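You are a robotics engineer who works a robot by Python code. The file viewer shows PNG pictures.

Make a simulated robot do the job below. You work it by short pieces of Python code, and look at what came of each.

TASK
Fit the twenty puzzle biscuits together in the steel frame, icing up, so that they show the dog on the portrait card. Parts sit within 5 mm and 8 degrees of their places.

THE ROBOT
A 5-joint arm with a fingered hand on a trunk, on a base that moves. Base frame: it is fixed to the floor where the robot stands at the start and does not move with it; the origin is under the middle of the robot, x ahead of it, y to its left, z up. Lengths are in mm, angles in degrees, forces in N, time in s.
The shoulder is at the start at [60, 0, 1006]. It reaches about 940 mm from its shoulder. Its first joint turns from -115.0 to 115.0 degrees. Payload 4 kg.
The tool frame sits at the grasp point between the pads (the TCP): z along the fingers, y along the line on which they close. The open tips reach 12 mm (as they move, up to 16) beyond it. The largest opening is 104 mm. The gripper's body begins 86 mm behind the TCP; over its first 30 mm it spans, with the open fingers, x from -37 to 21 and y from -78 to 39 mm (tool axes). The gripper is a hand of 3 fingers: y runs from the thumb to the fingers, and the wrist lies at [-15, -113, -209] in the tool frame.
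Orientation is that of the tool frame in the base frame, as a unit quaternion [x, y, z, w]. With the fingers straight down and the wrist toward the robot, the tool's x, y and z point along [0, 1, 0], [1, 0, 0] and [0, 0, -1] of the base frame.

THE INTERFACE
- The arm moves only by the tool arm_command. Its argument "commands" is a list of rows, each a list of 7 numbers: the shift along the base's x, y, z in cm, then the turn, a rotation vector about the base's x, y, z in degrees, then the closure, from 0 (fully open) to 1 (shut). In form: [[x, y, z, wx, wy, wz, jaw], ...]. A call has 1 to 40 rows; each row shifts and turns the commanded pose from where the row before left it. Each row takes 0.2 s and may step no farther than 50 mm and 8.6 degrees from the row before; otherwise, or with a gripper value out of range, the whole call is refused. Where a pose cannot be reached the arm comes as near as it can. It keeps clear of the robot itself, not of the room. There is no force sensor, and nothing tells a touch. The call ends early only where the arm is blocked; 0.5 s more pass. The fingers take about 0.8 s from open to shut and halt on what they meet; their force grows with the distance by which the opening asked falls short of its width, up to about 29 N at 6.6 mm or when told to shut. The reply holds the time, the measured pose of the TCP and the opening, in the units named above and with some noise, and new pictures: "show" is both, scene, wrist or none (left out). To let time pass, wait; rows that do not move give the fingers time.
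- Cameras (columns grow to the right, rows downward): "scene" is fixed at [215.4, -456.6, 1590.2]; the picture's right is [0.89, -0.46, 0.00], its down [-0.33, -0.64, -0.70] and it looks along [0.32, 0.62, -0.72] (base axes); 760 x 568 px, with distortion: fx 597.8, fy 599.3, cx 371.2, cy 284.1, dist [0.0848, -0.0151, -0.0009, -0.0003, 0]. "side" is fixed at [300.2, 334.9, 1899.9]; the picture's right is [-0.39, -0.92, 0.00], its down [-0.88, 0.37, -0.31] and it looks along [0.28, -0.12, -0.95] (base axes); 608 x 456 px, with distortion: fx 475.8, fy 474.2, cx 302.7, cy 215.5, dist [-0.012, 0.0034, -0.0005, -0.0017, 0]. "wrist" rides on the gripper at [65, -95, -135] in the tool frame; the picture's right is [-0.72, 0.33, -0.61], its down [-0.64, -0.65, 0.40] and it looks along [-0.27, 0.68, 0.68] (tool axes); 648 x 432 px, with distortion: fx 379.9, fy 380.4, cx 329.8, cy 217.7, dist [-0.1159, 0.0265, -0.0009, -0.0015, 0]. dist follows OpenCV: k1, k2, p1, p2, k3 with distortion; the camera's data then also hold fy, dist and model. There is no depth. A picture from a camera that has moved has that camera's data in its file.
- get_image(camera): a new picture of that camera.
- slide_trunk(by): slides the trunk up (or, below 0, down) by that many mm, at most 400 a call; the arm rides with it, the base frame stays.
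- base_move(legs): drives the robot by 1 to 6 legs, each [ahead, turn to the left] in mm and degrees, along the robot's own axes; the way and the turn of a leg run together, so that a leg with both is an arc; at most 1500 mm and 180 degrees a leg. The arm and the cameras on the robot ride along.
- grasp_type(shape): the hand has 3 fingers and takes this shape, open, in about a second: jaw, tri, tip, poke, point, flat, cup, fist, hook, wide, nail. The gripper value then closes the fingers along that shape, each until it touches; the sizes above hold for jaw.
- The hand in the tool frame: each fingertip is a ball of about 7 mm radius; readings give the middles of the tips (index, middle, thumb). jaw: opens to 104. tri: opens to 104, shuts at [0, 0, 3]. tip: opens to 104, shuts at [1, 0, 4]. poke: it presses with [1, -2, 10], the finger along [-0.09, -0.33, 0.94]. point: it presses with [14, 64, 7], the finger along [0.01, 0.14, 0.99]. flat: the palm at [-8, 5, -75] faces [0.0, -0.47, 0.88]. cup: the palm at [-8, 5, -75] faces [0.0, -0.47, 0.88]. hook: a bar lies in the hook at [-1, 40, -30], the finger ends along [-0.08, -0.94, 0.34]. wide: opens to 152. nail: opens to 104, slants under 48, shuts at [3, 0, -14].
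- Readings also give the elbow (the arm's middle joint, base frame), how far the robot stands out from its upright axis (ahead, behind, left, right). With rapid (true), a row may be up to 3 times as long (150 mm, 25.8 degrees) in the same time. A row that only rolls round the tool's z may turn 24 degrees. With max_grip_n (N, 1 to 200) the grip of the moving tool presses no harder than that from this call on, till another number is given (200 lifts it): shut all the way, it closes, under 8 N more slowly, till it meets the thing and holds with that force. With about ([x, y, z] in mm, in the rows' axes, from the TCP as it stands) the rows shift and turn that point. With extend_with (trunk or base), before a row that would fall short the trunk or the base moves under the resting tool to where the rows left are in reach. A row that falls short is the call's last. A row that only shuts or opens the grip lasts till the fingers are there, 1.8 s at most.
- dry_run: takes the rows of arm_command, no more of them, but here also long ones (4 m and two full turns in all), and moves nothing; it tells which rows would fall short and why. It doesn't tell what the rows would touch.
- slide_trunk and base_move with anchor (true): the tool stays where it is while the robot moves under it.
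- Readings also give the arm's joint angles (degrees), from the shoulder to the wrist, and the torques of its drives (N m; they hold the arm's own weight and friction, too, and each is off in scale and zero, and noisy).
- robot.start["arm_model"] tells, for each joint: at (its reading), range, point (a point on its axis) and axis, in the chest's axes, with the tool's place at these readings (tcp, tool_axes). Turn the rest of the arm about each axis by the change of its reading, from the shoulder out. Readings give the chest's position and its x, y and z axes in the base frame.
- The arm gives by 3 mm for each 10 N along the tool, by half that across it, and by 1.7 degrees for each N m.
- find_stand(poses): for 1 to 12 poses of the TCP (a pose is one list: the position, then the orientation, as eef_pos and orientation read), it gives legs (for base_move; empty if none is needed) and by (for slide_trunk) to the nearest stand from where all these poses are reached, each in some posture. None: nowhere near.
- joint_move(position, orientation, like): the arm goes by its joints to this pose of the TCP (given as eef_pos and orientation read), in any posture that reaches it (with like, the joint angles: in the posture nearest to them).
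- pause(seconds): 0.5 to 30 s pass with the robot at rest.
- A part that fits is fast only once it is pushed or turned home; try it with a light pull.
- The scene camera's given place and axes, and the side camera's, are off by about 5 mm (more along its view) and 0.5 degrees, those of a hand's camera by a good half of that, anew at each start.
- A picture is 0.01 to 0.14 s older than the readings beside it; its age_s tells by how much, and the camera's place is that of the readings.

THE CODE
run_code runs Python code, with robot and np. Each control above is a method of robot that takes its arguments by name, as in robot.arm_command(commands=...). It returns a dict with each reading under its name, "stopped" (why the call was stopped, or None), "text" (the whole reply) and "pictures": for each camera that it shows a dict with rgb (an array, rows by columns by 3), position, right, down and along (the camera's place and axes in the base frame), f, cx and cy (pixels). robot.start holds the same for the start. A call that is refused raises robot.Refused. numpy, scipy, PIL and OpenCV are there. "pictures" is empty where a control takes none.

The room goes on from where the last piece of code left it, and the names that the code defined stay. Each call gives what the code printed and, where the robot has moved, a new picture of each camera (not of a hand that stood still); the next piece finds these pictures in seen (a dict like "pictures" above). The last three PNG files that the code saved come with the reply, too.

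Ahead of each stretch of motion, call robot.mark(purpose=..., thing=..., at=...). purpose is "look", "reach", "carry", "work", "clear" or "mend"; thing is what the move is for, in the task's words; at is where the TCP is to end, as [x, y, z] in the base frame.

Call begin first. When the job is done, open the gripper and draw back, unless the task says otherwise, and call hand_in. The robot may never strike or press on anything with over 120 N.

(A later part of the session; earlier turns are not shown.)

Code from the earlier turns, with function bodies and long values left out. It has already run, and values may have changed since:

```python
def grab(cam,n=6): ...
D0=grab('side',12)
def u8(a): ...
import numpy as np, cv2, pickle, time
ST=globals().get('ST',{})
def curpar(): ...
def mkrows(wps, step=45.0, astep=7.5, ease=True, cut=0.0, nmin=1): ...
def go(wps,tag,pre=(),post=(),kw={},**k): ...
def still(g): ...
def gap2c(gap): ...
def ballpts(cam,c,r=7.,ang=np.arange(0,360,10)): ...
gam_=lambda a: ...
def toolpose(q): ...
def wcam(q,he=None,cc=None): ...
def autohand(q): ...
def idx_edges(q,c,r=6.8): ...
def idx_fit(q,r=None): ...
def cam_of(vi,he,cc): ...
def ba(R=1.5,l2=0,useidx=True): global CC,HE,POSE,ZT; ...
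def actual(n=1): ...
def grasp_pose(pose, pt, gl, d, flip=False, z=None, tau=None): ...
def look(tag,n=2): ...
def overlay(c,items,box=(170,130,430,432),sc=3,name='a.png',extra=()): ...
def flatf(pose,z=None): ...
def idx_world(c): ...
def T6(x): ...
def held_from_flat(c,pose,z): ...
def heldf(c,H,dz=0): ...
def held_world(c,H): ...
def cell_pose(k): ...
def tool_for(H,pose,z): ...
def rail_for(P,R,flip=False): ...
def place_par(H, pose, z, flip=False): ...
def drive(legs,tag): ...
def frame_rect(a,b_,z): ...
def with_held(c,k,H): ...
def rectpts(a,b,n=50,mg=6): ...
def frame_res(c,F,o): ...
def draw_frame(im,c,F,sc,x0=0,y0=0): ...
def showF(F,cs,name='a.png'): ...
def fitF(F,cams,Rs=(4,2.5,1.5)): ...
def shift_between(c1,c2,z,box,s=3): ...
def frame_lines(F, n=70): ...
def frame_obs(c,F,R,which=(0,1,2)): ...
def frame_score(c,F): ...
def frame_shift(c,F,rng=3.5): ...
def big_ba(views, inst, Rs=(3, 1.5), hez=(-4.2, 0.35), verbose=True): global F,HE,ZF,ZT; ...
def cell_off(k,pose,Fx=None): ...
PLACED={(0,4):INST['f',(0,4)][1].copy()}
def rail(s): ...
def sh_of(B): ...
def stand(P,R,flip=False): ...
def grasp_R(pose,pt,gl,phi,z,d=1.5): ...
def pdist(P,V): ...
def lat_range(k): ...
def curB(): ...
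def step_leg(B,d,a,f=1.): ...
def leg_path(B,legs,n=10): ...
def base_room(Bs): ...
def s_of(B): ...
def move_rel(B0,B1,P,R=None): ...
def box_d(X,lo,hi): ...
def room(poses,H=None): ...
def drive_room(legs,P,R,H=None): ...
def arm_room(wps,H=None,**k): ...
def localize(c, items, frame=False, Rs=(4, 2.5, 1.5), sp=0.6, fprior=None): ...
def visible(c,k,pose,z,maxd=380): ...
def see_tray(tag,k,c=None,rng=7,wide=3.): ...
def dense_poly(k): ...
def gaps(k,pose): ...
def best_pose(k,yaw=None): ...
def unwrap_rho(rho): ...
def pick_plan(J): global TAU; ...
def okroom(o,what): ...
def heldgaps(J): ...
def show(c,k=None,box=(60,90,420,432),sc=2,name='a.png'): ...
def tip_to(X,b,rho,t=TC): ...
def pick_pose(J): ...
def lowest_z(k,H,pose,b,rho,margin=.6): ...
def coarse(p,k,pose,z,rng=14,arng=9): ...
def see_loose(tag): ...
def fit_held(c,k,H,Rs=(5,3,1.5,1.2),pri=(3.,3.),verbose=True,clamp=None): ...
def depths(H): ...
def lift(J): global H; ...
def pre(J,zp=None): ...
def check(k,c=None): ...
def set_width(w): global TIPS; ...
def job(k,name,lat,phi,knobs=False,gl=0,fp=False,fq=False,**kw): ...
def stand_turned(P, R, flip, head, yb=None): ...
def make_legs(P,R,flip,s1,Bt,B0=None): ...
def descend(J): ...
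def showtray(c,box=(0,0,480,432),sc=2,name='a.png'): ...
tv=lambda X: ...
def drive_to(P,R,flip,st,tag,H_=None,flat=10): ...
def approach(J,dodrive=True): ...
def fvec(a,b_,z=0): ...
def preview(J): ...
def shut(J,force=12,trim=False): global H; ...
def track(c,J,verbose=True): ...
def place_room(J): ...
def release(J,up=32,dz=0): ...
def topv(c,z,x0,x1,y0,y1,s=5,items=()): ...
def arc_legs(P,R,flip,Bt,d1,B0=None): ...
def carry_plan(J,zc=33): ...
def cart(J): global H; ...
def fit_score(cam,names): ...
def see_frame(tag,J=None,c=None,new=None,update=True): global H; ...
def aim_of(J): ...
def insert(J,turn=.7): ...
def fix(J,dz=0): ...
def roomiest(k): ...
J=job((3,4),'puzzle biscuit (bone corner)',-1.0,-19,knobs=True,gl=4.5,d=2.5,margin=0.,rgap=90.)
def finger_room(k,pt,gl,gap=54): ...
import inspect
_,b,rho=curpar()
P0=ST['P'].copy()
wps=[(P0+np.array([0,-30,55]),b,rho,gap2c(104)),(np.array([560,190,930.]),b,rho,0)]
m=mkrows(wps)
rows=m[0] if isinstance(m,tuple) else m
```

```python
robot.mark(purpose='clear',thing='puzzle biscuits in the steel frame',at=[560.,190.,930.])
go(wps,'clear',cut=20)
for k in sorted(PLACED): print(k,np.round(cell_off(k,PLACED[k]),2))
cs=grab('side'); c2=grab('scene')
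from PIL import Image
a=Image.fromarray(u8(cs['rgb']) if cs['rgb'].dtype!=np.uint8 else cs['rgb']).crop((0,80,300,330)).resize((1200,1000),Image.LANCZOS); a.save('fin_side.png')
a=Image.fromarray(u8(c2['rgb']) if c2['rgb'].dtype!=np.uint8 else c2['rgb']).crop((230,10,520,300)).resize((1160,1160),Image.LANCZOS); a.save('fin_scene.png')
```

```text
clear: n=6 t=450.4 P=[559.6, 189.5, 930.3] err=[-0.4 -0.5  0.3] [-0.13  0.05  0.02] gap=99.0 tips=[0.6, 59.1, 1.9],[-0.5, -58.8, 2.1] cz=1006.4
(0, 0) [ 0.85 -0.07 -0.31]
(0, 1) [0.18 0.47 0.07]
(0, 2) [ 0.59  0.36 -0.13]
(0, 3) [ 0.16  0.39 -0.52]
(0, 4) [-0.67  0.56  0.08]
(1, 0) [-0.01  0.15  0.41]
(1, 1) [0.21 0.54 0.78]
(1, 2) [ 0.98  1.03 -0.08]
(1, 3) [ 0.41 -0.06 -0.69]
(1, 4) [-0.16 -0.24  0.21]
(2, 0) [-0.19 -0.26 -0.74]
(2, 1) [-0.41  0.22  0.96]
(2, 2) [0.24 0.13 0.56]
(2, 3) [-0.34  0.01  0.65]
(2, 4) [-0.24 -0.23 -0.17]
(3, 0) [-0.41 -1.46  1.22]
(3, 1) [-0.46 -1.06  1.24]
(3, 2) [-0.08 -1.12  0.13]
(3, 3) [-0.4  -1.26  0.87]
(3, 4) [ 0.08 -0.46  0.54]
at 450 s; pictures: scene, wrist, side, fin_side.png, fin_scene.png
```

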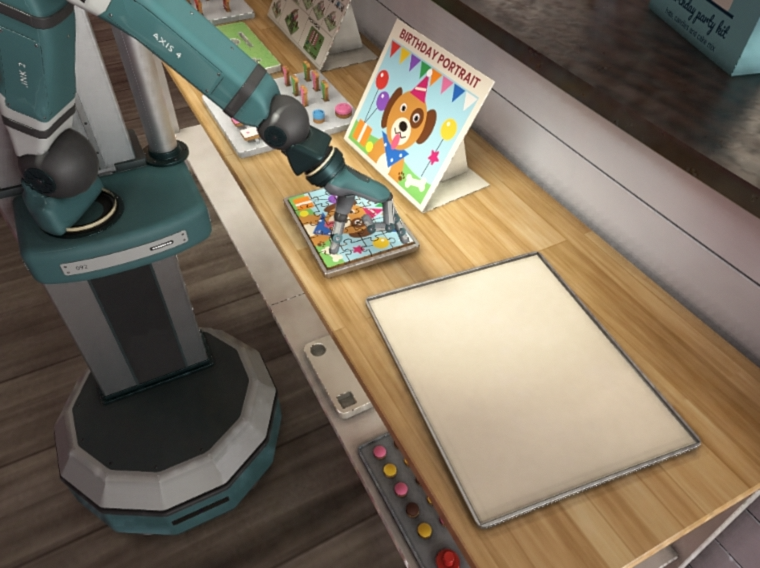

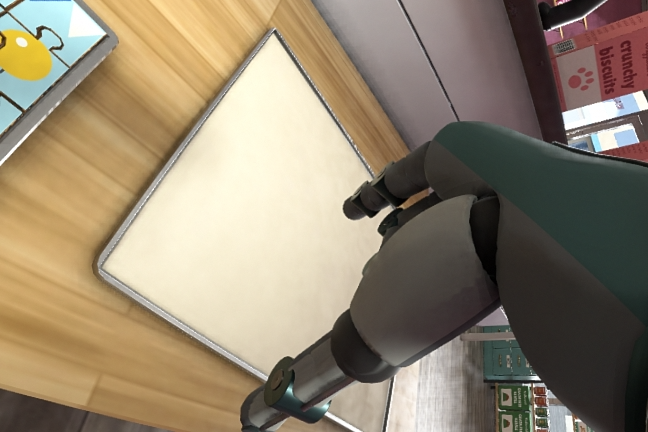

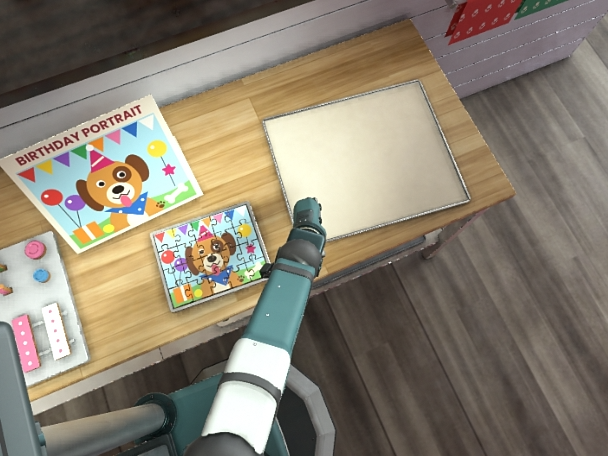

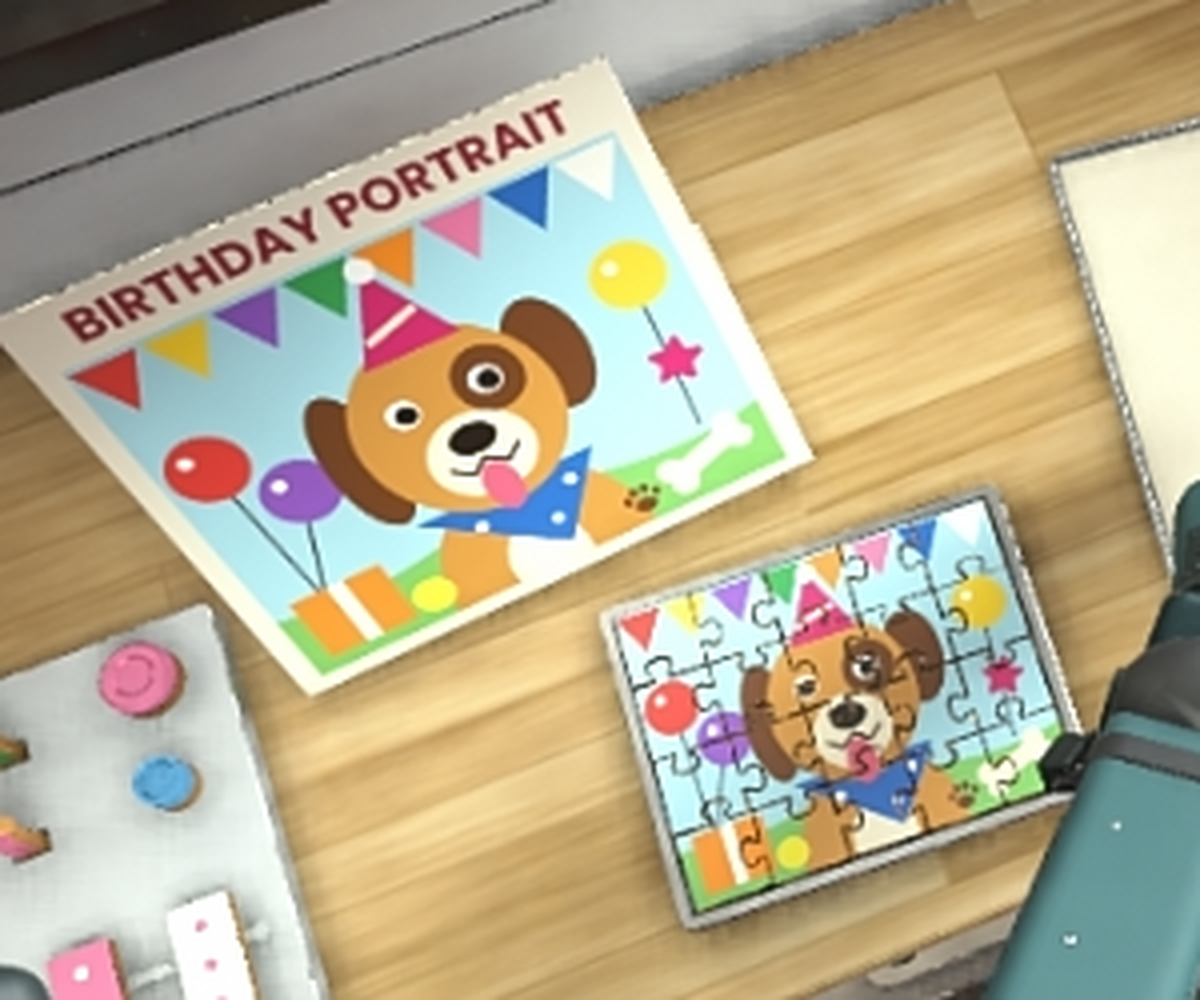

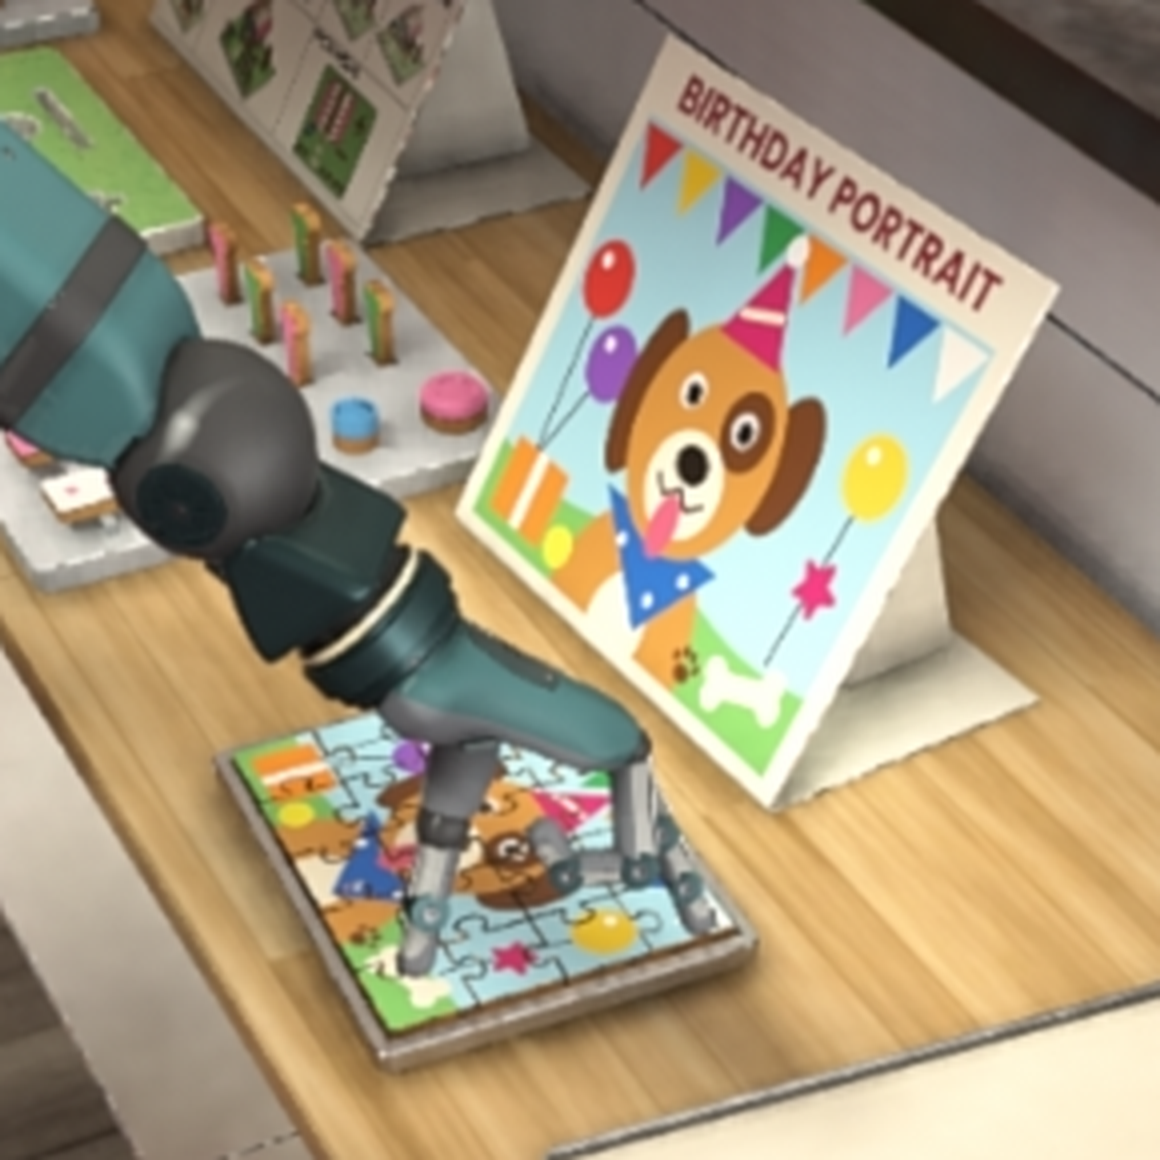

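```python
st=robot.start['pictures']; print(st.keys())
for n,cn in (('scene',c2),('side',cs)):
    if n in st:
        A=np.asarray(st[n]['rgb']); B=np.asarray(cn['rgb'])
        A=A if A.dtype==np.uint8 else u8(A); B=B if B.dtype==np.uint8 else u8(B)
        Image.fromarray(np.hstack([A,B])).save(f'cmp_{n}.png')
if 'side' not in st:
    print([k for k in D0.keys()])
    A=np.asarray(D0['rgb']); B=np.asarray(cs['rgb'])
    A=A if A.dtype==np.uint8 else u8(A); B=B if B.dtype==np.uint8 else u8(B)
    Image.fromarray(np.hstack([A,B])).save('cmp_side.png')
```

```text
dict_keys(['scene', 'wrist', 'side'])
at 450 s; pictures: cmp_scene.png, cmp_side.png
```

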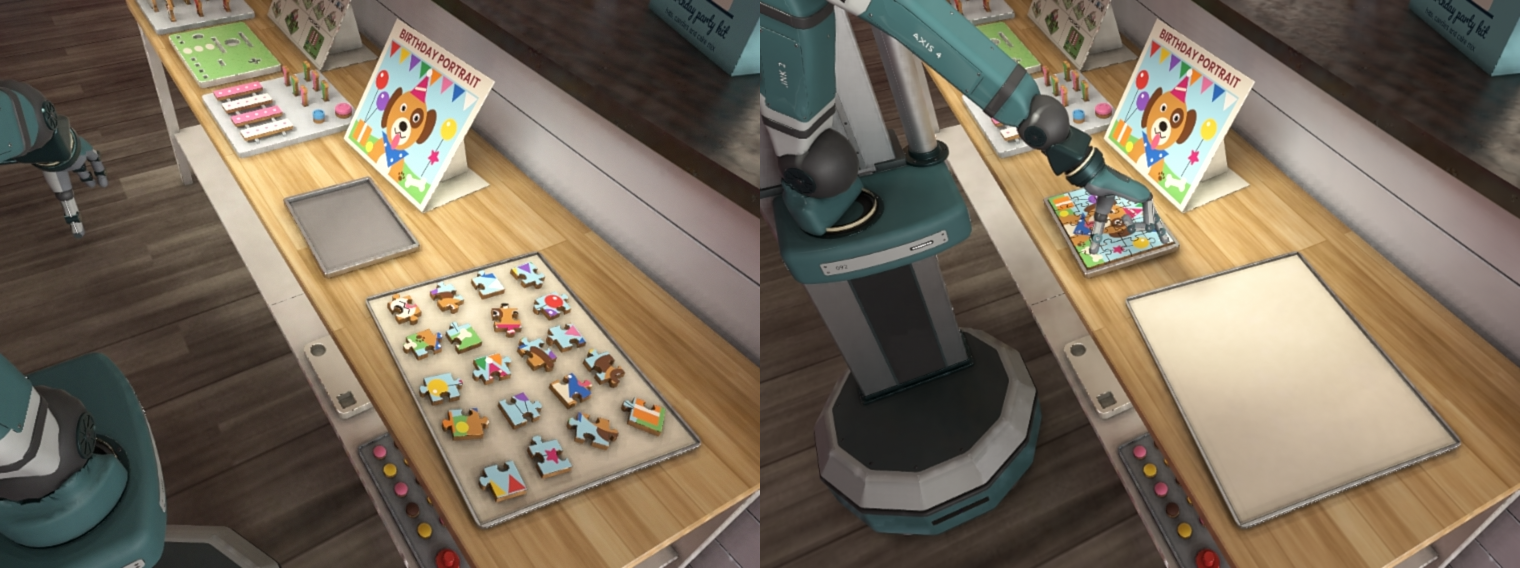

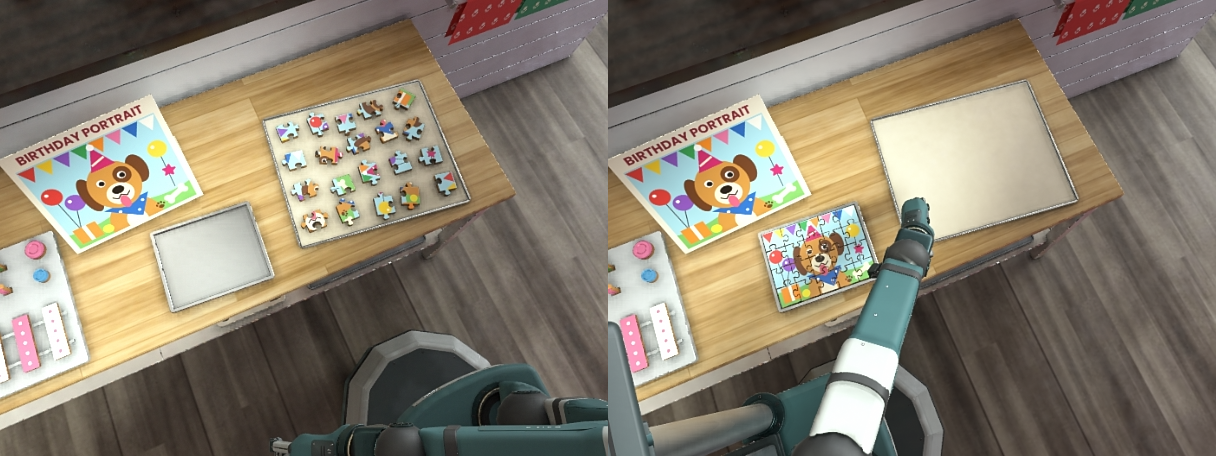

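Request:
hand_in()

```text
Handed in.
```

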